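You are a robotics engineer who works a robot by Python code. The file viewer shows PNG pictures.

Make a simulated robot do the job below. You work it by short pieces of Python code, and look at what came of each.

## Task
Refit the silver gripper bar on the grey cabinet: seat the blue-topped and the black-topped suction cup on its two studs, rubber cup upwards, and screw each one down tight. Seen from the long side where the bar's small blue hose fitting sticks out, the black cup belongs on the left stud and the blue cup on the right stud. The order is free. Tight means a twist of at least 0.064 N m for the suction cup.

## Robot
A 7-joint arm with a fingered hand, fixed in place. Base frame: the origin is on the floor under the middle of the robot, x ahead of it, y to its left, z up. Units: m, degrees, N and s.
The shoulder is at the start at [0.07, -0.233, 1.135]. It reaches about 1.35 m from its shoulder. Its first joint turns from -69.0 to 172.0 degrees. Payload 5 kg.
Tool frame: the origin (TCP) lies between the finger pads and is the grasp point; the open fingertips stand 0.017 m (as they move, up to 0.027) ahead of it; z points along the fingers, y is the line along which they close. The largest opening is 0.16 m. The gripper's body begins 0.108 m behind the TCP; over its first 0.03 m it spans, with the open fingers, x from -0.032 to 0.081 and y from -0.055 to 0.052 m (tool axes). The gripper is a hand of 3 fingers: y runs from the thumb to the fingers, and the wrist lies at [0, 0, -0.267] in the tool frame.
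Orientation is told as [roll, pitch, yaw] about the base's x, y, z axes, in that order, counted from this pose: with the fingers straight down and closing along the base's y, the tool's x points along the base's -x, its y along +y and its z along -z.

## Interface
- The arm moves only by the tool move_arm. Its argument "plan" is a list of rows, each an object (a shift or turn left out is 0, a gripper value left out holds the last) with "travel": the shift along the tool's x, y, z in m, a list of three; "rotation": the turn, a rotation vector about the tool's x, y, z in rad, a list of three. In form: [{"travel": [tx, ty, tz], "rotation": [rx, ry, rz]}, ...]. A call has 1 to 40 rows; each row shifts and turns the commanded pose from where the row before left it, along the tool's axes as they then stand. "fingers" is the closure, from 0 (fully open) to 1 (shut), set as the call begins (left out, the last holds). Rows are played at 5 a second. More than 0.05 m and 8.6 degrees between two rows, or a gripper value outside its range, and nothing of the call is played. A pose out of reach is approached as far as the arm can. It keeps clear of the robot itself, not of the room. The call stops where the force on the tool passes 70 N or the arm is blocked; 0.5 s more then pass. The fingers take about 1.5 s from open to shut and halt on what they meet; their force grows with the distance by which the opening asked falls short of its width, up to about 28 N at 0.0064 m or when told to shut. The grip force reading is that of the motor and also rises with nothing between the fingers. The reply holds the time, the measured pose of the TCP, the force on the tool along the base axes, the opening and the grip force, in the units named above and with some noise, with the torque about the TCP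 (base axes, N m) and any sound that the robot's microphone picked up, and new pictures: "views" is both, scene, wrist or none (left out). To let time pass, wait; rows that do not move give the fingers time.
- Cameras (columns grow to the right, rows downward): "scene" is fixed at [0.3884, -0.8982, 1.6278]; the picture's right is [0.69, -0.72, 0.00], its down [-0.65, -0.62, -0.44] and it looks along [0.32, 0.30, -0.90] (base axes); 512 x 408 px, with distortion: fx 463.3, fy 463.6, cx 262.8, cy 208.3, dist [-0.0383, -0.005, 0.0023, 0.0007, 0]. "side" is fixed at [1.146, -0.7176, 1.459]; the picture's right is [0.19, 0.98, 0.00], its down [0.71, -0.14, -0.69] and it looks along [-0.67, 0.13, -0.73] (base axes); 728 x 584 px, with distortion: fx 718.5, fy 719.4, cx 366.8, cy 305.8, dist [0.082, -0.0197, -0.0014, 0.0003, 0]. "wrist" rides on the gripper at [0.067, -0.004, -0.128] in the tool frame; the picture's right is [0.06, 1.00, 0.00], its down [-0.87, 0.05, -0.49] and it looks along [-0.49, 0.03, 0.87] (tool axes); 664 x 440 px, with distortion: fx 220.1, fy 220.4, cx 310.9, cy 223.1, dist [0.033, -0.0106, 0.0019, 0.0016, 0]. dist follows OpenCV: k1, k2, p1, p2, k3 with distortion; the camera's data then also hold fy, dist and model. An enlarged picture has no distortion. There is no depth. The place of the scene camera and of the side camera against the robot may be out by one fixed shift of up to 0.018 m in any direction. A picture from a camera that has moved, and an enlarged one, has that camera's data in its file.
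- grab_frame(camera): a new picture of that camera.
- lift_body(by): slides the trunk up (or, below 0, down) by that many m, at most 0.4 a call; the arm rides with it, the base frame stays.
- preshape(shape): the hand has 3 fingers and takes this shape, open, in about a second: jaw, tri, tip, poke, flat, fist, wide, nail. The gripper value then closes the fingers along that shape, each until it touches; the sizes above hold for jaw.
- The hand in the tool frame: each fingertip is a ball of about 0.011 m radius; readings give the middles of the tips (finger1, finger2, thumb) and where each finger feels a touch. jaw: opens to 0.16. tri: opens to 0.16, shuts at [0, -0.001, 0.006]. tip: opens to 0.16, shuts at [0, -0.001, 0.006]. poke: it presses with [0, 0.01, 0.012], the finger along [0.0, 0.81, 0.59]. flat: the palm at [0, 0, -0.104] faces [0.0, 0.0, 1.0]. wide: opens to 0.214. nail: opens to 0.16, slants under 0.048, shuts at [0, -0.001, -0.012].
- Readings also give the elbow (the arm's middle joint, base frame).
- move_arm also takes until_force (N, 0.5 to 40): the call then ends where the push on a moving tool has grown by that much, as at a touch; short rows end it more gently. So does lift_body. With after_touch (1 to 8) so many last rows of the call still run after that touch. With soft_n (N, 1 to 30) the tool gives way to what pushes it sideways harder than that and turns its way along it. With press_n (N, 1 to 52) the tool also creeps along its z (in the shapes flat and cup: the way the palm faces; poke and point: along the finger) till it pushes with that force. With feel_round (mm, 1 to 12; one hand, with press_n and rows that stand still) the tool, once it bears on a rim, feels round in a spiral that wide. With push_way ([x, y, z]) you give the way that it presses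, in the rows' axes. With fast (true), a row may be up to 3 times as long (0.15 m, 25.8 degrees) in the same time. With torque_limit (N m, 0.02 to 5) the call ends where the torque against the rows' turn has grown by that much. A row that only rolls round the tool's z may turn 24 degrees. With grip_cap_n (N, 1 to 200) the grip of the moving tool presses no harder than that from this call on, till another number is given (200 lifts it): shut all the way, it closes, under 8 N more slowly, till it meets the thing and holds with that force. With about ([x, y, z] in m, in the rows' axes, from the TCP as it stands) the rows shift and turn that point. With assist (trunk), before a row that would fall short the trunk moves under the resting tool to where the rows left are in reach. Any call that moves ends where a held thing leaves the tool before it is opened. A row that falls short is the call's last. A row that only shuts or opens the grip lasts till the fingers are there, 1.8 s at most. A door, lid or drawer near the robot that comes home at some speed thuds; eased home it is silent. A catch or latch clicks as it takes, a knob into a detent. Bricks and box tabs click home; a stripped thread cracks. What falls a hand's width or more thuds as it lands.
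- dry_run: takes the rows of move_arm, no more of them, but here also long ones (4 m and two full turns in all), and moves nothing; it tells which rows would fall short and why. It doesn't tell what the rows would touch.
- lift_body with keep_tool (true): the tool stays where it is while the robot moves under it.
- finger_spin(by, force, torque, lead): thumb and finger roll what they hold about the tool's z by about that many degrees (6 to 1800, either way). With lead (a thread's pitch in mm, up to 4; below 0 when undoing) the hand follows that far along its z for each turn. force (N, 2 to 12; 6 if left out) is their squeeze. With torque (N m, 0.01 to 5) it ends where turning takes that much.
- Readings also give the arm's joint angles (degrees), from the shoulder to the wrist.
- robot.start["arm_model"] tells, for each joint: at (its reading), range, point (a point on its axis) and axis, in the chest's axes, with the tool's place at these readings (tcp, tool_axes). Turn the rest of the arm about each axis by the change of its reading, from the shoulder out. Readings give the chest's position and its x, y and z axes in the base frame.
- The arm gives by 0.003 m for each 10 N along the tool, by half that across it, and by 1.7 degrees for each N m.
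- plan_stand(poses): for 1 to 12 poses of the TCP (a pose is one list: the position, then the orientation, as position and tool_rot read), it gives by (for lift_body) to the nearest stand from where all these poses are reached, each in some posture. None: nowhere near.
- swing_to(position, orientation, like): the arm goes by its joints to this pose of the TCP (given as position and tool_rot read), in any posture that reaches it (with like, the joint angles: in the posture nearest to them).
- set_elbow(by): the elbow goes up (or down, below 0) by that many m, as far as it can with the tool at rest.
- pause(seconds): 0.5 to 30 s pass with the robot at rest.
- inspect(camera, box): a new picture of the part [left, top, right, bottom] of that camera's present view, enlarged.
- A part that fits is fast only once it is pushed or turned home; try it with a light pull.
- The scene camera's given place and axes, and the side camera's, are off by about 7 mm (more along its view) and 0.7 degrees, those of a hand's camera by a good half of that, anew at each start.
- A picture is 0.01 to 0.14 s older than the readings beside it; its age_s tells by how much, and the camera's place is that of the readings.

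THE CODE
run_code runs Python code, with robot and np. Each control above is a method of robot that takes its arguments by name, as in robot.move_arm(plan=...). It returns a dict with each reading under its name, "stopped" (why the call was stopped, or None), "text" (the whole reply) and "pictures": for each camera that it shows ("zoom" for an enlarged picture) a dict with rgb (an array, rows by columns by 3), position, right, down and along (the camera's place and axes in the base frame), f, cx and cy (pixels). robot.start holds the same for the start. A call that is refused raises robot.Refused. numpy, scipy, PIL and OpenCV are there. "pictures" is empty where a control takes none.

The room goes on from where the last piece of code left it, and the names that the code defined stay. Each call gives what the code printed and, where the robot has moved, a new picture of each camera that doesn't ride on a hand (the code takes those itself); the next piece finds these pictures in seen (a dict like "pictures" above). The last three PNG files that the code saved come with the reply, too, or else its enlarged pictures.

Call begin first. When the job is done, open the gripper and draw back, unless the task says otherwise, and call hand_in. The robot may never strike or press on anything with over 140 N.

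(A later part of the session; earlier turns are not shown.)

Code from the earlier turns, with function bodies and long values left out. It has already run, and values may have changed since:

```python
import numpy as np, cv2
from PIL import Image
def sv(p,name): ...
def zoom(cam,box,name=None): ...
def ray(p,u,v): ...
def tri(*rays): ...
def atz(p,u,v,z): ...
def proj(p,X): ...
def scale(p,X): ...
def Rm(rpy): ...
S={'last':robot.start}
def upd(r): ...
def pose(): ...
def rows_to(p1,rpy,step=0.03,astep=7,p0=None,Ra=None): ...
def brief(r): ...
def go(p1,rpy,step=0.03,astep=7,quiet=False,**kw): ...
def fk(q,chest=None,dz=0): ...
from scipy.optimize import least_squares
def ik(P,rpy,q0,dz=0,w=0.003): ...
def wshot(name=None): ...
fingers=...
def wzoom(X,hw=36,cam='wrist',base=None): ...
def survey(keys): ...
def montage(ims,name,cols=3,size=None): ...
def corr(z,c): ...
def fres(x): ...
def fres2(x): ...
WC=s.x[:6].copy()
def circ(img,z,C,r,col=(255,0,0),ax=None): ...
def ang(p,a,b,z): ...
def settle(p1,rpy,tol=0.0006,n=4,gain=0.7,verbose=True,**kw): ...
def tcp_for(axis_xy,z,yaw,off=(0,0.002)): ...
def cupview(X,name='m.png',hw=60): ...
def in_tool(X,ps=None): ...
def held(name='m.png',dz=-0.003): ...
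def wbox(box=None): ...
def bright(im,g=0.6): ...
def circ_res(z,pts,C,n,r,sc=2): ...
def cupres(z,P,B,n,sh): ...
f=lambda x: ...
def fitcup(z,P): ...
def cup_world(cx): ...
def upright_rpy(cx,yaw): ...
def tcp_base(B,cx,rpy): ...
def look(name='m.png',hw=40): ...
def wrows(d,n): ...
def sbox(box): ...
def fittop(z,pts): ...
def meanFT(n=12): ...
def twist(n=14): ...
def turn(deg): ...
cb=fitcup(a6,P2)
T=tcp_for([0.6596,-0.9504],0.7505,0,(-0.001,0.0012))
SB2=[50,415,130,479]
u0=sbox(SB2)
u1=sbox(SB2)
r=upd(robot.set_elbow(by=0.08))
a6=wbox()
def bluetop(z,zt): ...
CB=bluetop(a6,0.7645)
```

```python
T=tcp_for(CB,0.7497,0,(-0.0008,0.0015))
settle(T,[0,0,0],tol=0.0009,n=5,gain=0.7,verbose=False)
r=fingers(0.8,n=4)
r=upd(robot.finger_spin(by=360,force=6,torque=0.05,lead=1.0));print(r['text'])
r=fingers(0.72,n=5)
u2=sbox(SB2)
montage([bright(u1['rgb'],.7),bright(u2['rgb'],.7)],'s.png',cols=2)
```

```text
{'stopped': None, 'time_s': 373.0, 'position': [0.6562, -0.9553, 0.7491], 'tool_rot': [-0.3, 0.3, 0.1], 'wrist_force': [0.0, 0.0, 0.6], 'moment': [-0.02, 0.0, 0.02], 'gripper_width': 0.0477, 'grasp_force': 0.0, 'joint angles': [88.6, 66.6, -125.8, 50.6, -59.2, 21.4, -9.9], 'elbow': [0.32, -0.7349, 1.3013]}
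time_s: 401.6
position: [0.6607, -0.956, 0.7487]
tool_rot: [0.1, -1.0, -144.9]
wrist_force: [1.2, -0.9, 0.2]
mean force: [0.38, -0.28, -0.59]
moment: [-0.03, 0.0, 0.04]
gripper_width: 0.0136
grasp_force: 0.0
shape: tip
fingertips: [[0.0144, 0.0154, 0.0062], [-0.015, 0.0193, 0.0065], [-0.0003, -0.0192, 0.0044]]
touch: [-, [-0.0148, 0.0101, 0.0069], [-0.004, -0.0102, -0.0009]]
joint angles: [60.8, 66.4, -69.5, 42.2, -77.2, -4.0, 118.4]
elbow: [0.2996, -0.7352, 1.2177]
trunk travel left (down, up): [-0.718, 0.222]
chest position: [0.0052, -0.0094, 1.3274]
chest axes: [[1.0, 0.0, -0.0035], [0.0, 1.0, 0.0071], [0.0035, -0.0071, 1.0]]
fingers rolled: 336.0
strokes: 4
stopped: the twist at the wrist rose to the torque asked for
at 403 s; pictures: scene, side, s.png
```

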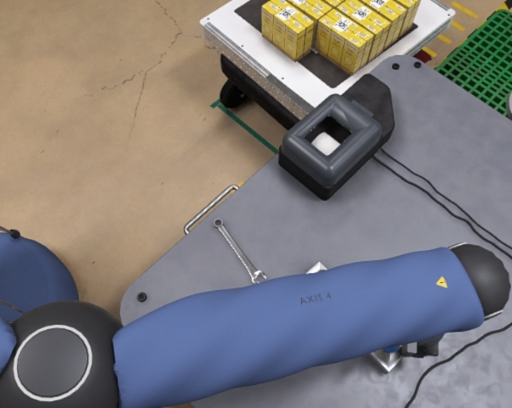

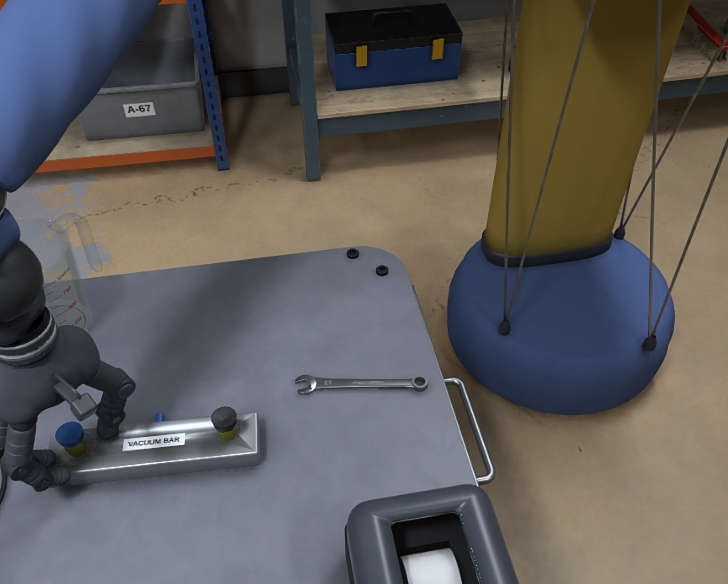

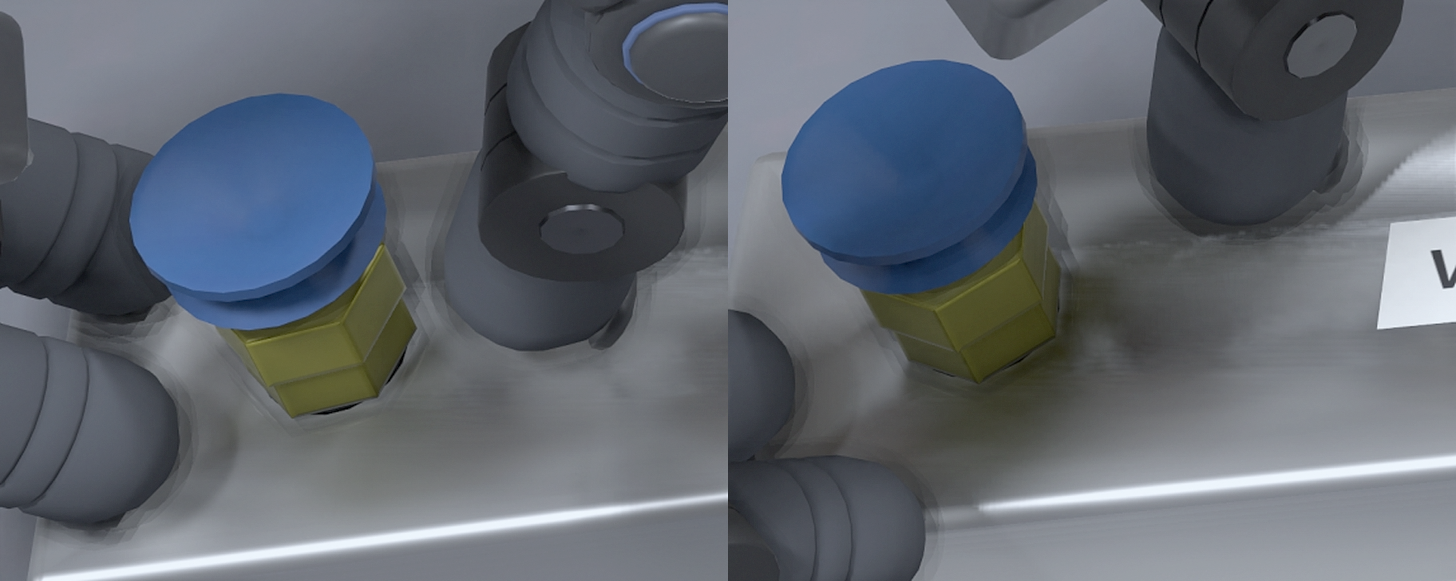

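```python
r=fingers(0.65,n=4)
go([0.657,-0.961,0.756],[0,0,-144.9],step=0.003)
go([0.657,-0.961,0.756],[0,0,-70],astep=7)
go([0.656,-0.963,0.756],[0,0,0],astep=7)
r=upd(robot.set_elbow(by=0.04));brief(r)
upd(robot.pause(seconds=1))
a6=wbox()
CB=bluetop(a6,0.7632)
HB2=[45,420,105,468]
g0=sbox(HB2)
montage([bright(a6['rgb'],.7),bright(g0['rgb'],.7)],'s.png',cols=2)
```

```text
{'stopped': None, 'time_s': 405.5, 'position': [0.6562, -0.9605, 0.7543], 'tool_rot': [0.5, 0.1, -145.5], 'wrist_force': [-0.8, 0.5, -0.5], 'moment': [0.0, 0.02, 0.01], 'gripper_width': 0.0568, 'grasp_force': 0.1, 'joint angles': [60.5, 67.4, -68.8, 43.0, -76.9, -3.2, 118.5], 'elbow': [0.2953, -0.7383, 1.2164]}
{'stopped': None, 'time_s': 408.1, 'position': [0.6563, -0.9607, 0.7584], 'tool_rot': [0.2, 0.2, -69.6], 'wrist_force': [0.2, -0.2, 0.3], 'moment': [0.0, 0.01, 0.01], 'gripper_width': 0.0568, 'grasp_force': 0.0, 'joint angles': [66.8, 67.6, -81.4, 43.2, -74.5, 3.4, 45.1], 'elbow': [0.3002, -0.7403, 1.2378]}
{'stopped': None, 'time_s': 410.5, 'position': [0.6553, -0.9618, 0.7553], 'tool_rot': [-0.2, 0.2, 0.2], 'wrist_force': [-0.1, 0.1, 1.6], 'moment': [-0.01, 0.0, -0.01], 'gripper_width': 0.0568, 'grasp_force': 0.1, 'joint angles': [71.8, 67.8, -92.0, 44.7, -71.3, 7.8, -21.7], 'elbow': [0.3034, -0.7383, 1.2519]}
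{'stopped': None, 'time_s': 412.0, 'position': [0.6555, -0.9619, 0.7558], 'tool_rot': [-0.2, 0.1, 0.0], 'wrist_force': [0.3, -0.4, 1.1], 'moment': [-0.03, 0.02, -0.01], 'gripper_width': 0.0568, 'grasp_force': 0.1, 'joint angles': [87.4, 66.9, -122.6, 49.3, -61.2, 20.5, -11.8], 'elbow': [0.319, -0.7379, 1.2962]}
blue top [ 0.6523 -0.9633  0.0143] in tool [ 0.0033 -0.0015 -0.0077] res 0.00012449344453628781
at 413 s; pictures: scene, side, s.png
```

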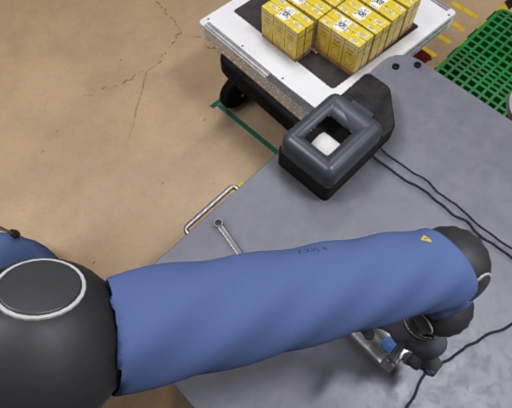

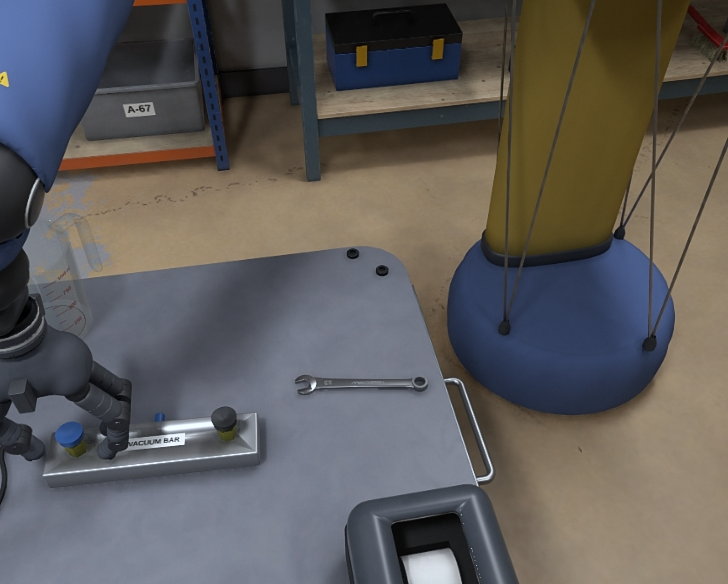

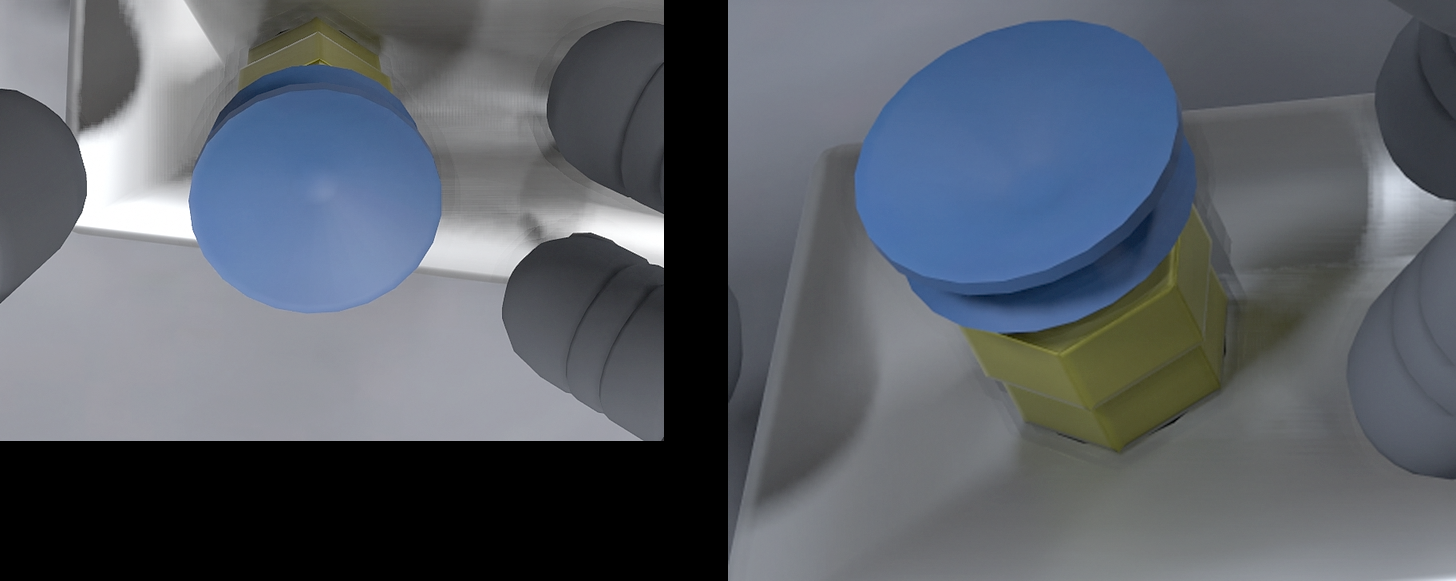

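```python
T=tcp_for(CB,0.7488,0,(-0.0008,0.0042))
go(T,[0,0,0],step=0.003)
settle(T,[0,0,0],tol=0.0008,n=6,gain=0.5,verbose=False)
r=fingers(0.8,n=4);print(r['position'],r.get('touch'))
r=fingers(1.0,n=10,grip_cap_n=6);r=fingers(1.0,n=4,grip_cap_n=24);print(r['position'],r['gripper_width'],r['grasp_force'],r['fingertips'],r.get('touch'))
sC0=sbox([30,380,290,584])
twist(10)
for i in range(7):
    turn(1.5);tz=twist(12)
    if tz>0.095: break
a3=wbox();sC1=sbox([30,380,290,584])
montage([sC0['rgb'],sC1['rgb']],'s.png',cols=2)
```

```text
{'stopped': None, 'time_s': 414.3, 'position': [0.6515, -0.9666, 0.7483], 'tool_rot': [-0.3, 0.1, 0.0], 'wrist_force': [-0.2, 0.1, -0.3], 'moment': [0.03, -0.01, 0.01], 'gripper_width': 0.0568, 'grasp_force': 0.0, 'joint angles': [86.3, 66.9, -122.5, 48.4, -60.4, 21.1, -12.2], 'elbow': [0.3176, -0.7391, 1.288]}
{'stopped': None, 'time_s': 418.4, 'position': [0.651, -0.9675, 0.7489], 'tool_rot': [0.2, -0.1, 0.1], 'wrist_force': [-0.3, 0.4, 0.5], 'moment': [0.01, -0.01, -0.01], 'gripper_width': 0.0568, 'grasp_force': 0.0, 'joint angles': [86.2, 67.0, -122.3, 48.2, -60.4, 21.6, -12.5], 'elbow': [0.3206, -0.7364, 1.2895]}
[0.6511, -0.9675, 0.749] None
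[0.652, -0.9684, 0.7488] 0.0099 23.9 [[0.0148, 0.0173, 0.0064], [-0.0147, 0.0142, 0.0064], [0.0002, -0.0142, 0.0038]] [[0.0108, 0.0104, 0.0058], [-0.0081, 0.0107, 0.0062], [0.0009, -0.0061, -0.0002]]
yaw 0.1 z 0.7487 F [0.82 0.91 0.05] M [ 0.149 -0.004 -0.04 ] twist -0.036 tips [[0.0148, 0.0173], [-0.0147, 0.0142], [0.0002, -0.0142]] touch z [0.0055, 0.0057, 0.002]
yaw -1.4 z 0.7491 F [-0.27 -0.31 -0.73] M [ 0.065 -0.003 -0.012] twist -0.014 tips [[0.0148, 0.0173], [-0.0147, 0.0142], [0.0002, -0.0142]] touch z [0.0059, 0.0059, 0.0]
yaw -3.1 z 0.7491 F [ 0.29  0.07 -1.15] M [ 0.081 -0.006  0.013] twist 0.015 tips [[0.0148, 0.0173], [-0.0147, 0.0142], [0.0002, -0.0142]] touch z [0.0058, 0.0052, 0.0003]
yaw -4.3 z 0.7489 F [-0.12 -1.65 -1.38] M [0.078 0.032 0.007] twist 0.007 tips [[0.0148, 0.0173], [-0.0156, 0.0121], [0.0002, -0.0142]] touch z [0.0065, 0.0031, 0.002]
yaw -5.8 z 0.7482 F [-0.17 -1.17 -1.3 ] M [0.074 0.042 0.041] twist 0.041 tips [[0.0148, 0.0173], [-0.0156, 0.0121], [0.0004, -0.013]] touch z [0.0059, 0.0012, 0.0001]
yaw -7.5 z 0.7481 F [-0.48 -1.4  -0.91] M [0.088 0.059 0.092] twist 0.091 tips [[0.0148, 0.0173], [-0.0156, 0.0121], [0.0004, -0.013]] touch z [0.006, 0.002, 0.0011]
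yaw -8.9 z 0.7485 F [-0.44 -0.05 -2.03] M [0.05  0.048 0.081] twist 0.079 tips [[0.0148, 0.0173], [-0.0156, 0.0121], [0.0004, -0.013]] touch z [0.0051, 0.0011, 0.0008]
yaw -10.3 z 0.7476 F [-0.42 -1.08 -1.68] M [0.042 0.042 0.087] twist 0.086 tips [[0.0148, 0.0173], [-0.0156, 0.0121], [0.0004, -0.013]] touch z [0.0049, 0.0013, 0.0009]
at 478 s; pictures: scene, side, s.png
```

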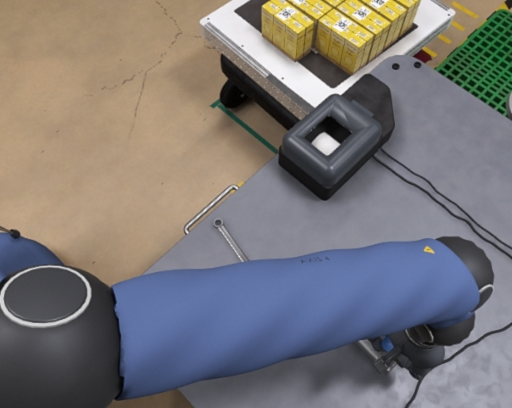

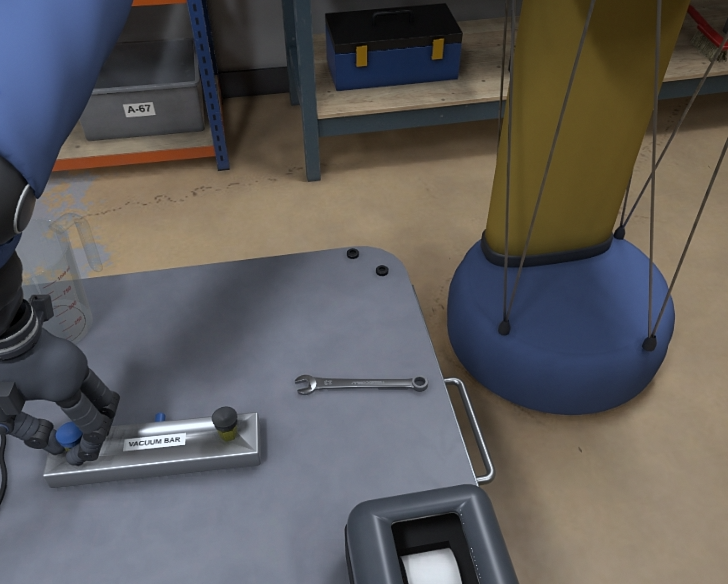

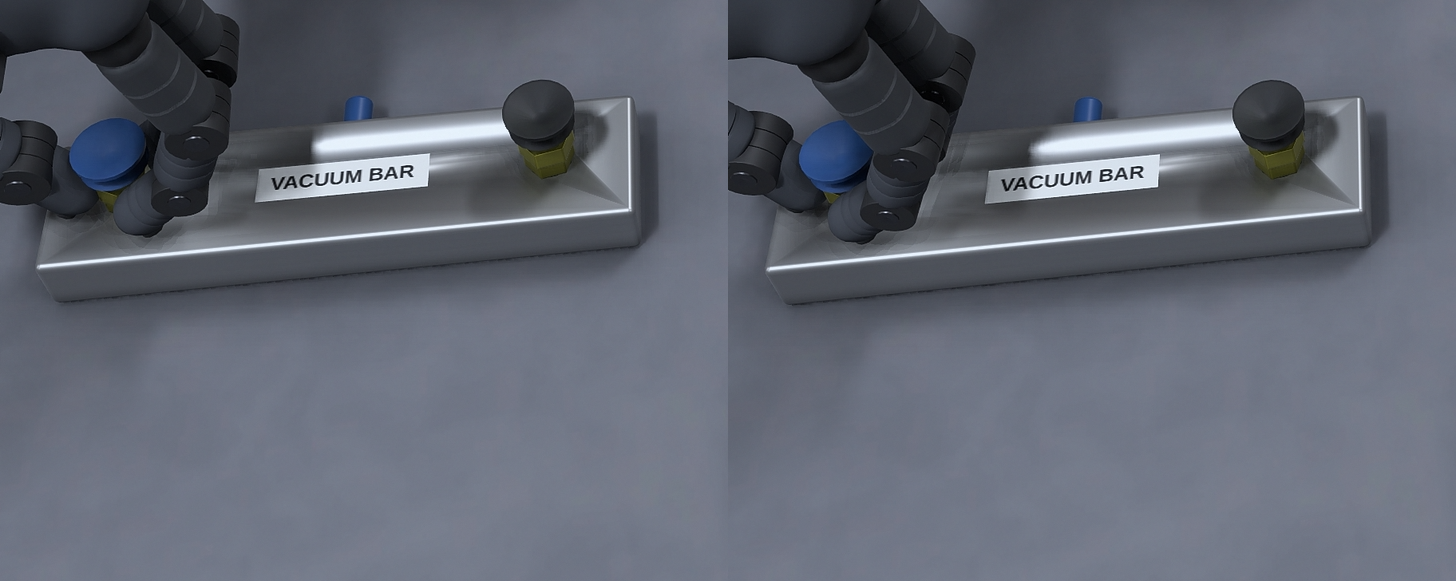

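```python
for i in range(3):
    turn(1.5);tz=twist(14)
    if tz>0.095: break
r=fingers(0.7,n=6);print(r['position'],r.get('touch'))
p,R=pose()
go(p+[0,0,0.075],[0,0,-10],step=0.01)
g1=sbox(HB2)
montage([bright(g0['rgb'],.7),bright(g1['rgb'],.7)],'s.png',cols=2)
```

```text
yaw -11.9 z 0.748 F [-0.35  0.45 -2.18] M [0.017 0.046 0.095] twist 0.093 tips [[0.0151, 0.0154], [-0.0156, 0.0121], [0.0004, -0.013]] touch z [0.0044, 0.0002, 0.0018]
yaw -13.4 z 0.7488 F [-0.4   0.42 -2.38] M [-0.013  0.045  0.086] twist 0.083 tips [[0.0151, 0.0154], [-0.0156, 0.0121], [0.0004, -0.013]] touch z [0.0051, 0.0011, 0.0018]
yaw -14.9 z 0.7482 F [-0.46 -1.53 -1.78] M [0.016 0.047 0.086] twist 0.087 tips [[0.0147, 0.0162], [-0.0156, 0.0118], [0.0004, -0.013]] touch z [0.0054, 0.0008, 0.0005]
[0.6508, -0.9672, 0.7495] None
{'stopped': None, 'time_s': 506.9, 'position': [0.6512, -0.9685, 0.825], 'tool_rot': [0.2, -0.2, -10.1], 'wrist_force': [-0.6, 0.0, -0.5], 'moment': [0.04, 0.03, -0.01], 'gripper_width': 0.0492, 'grasp_force': 0.1, 'joint angles': [91.5, 70.1, -117.6, 51.2, -68.9, 16.3, -5.8], 'elbow': [0.2935, -0.7501, 1.3214]}
at 507 s; pictures: scene, side, s.png
```

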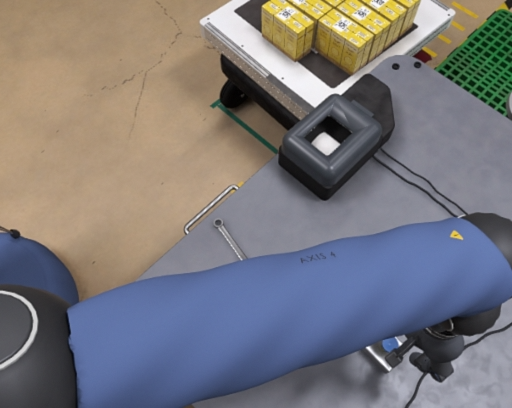

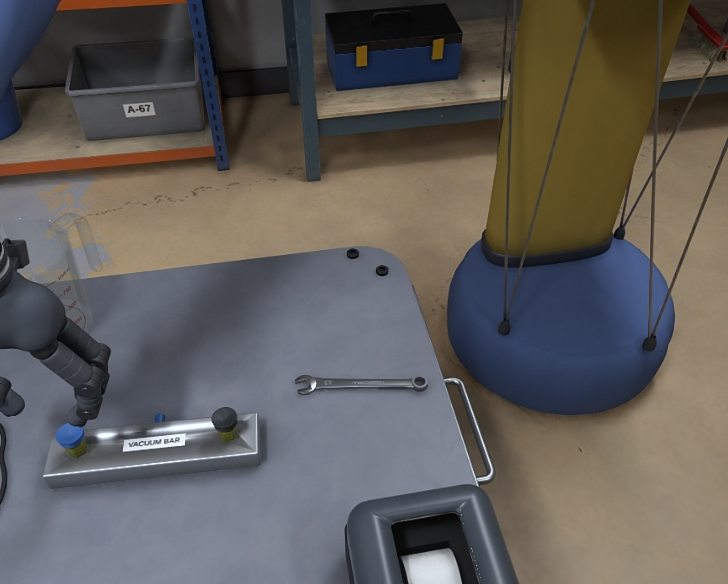

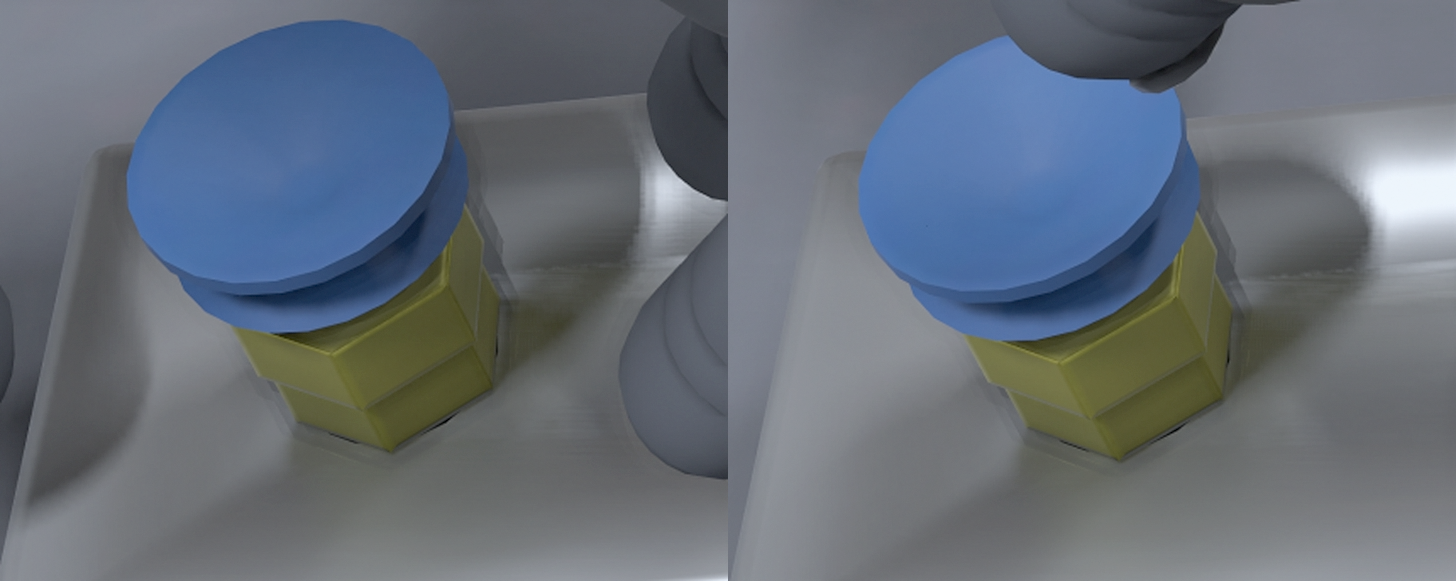

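```python
go([0.68,-0.93,0.93],[0,0,0],step=0.02)
r=fingers(0.0,n=5,grip_cap_n=200)
go([0.72,-0.40,1.02],[0,0,0],step=0.03)
f1=sbox([30,380,290,520])
f2=robot.inspect(camera='scene',box=[280,245,420,385])['pictures']['zoom']
f3=sbox([200,400,260,448]);f4=sbox(HB2)
sv(f1,'f1.png');sv(f2,'f2.png');montage([bright(f3['rgb'],.7),bright(f4['rgb'],.7)],'f3.png',cols=2)
print(S['last']['gripper_width'])
```

```text
{'stopped': None, 'time_s': 508.6, 'position': [0.6803, -0.9286, 0.93], 'tool_rot': [-0.4, 0.2, 0.1], 'wrist_force': [0.9, -0.6, -0.2], 'moment': [0.04, 0.0, -0.02], 'gripper_width': 0.0492, 'grasp_force': 0.0, 'joint angles': [101.1, 70.4, -115.8, 56.5, -79.0, 10.7, -13.6], 'elbow': [0.2887, -0.7487, 1.3671]}
{'stopped': None, 'time_s': 515.6, 'position': [0.7207, -0.4014, 1.021], 'tool_rot': [0.3, 0.0, -0.2], 'wrist_force': [0.8, -0.2, -0.2], 'moment': [0.0, -0.01, -0.01], 'gripper_width': 0.1601, 'grasp_force': 0.1, 'joint angles': [116.6, 54.2, -121.5, 108.1, -76.2, 11.2, 51.2], 'elbow': [0.3982, -0.6707, 1.4738]}
0.1601
at 516 s; pictures: scene, side, f1.png, f2.png, f3.png
```

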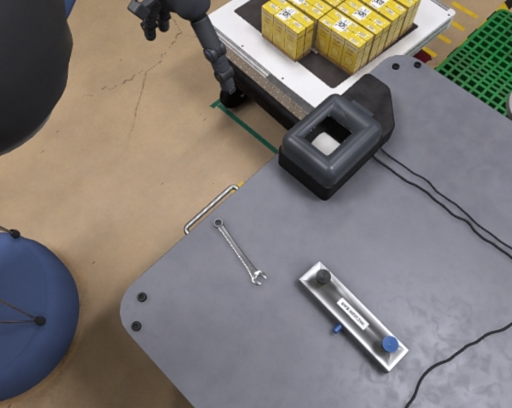

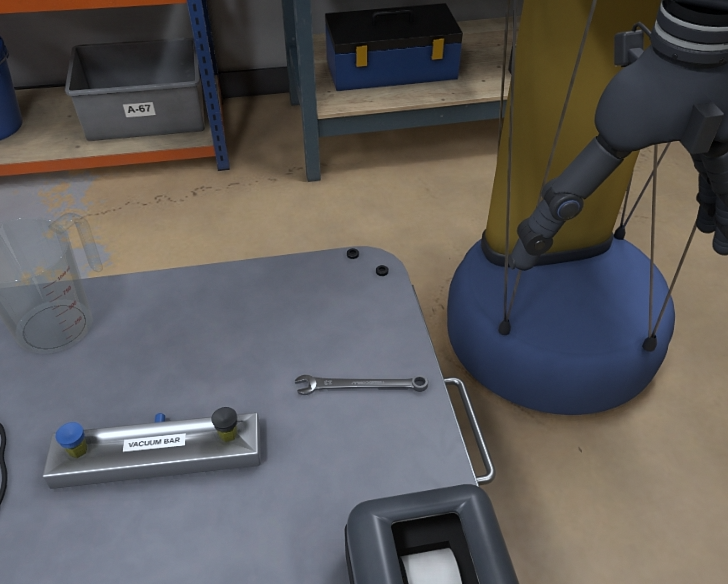

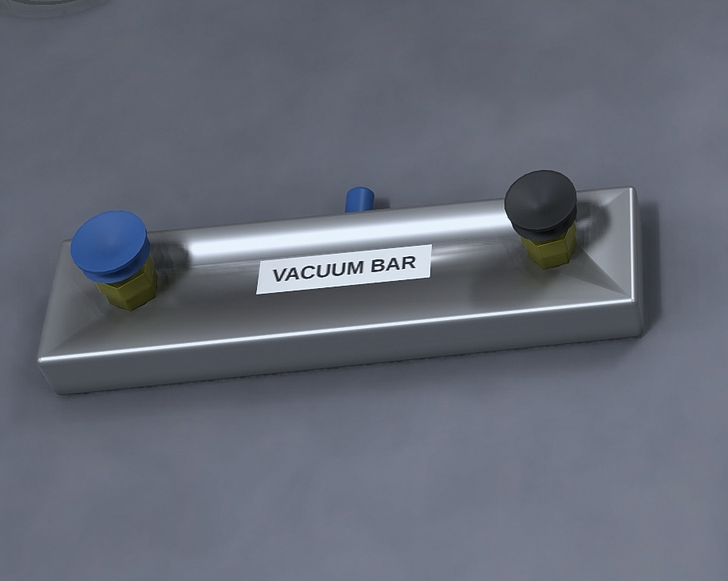

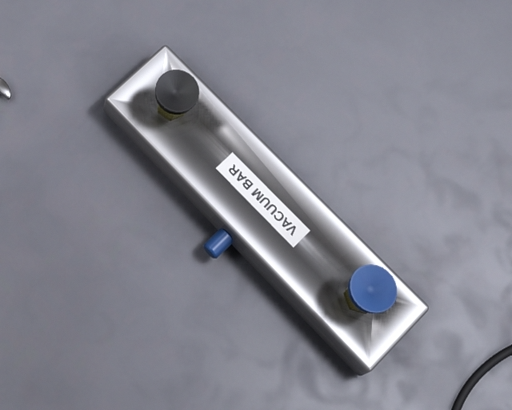

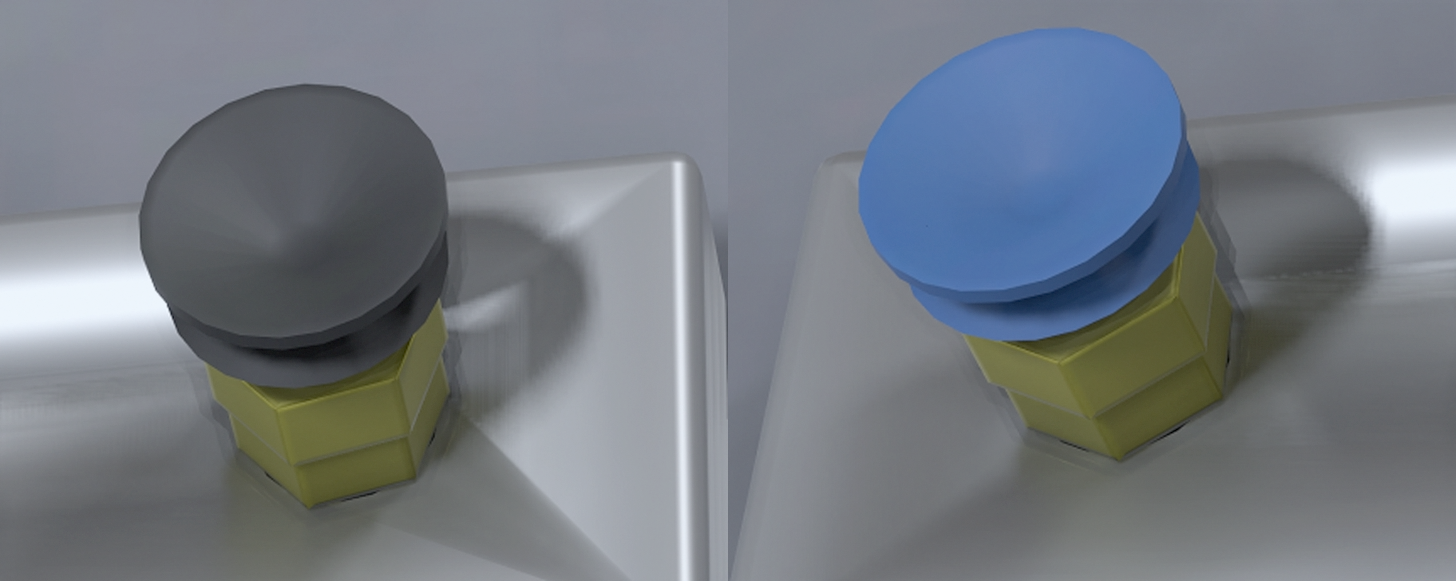

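Request:
hand_in()

```text
Handed in.
```

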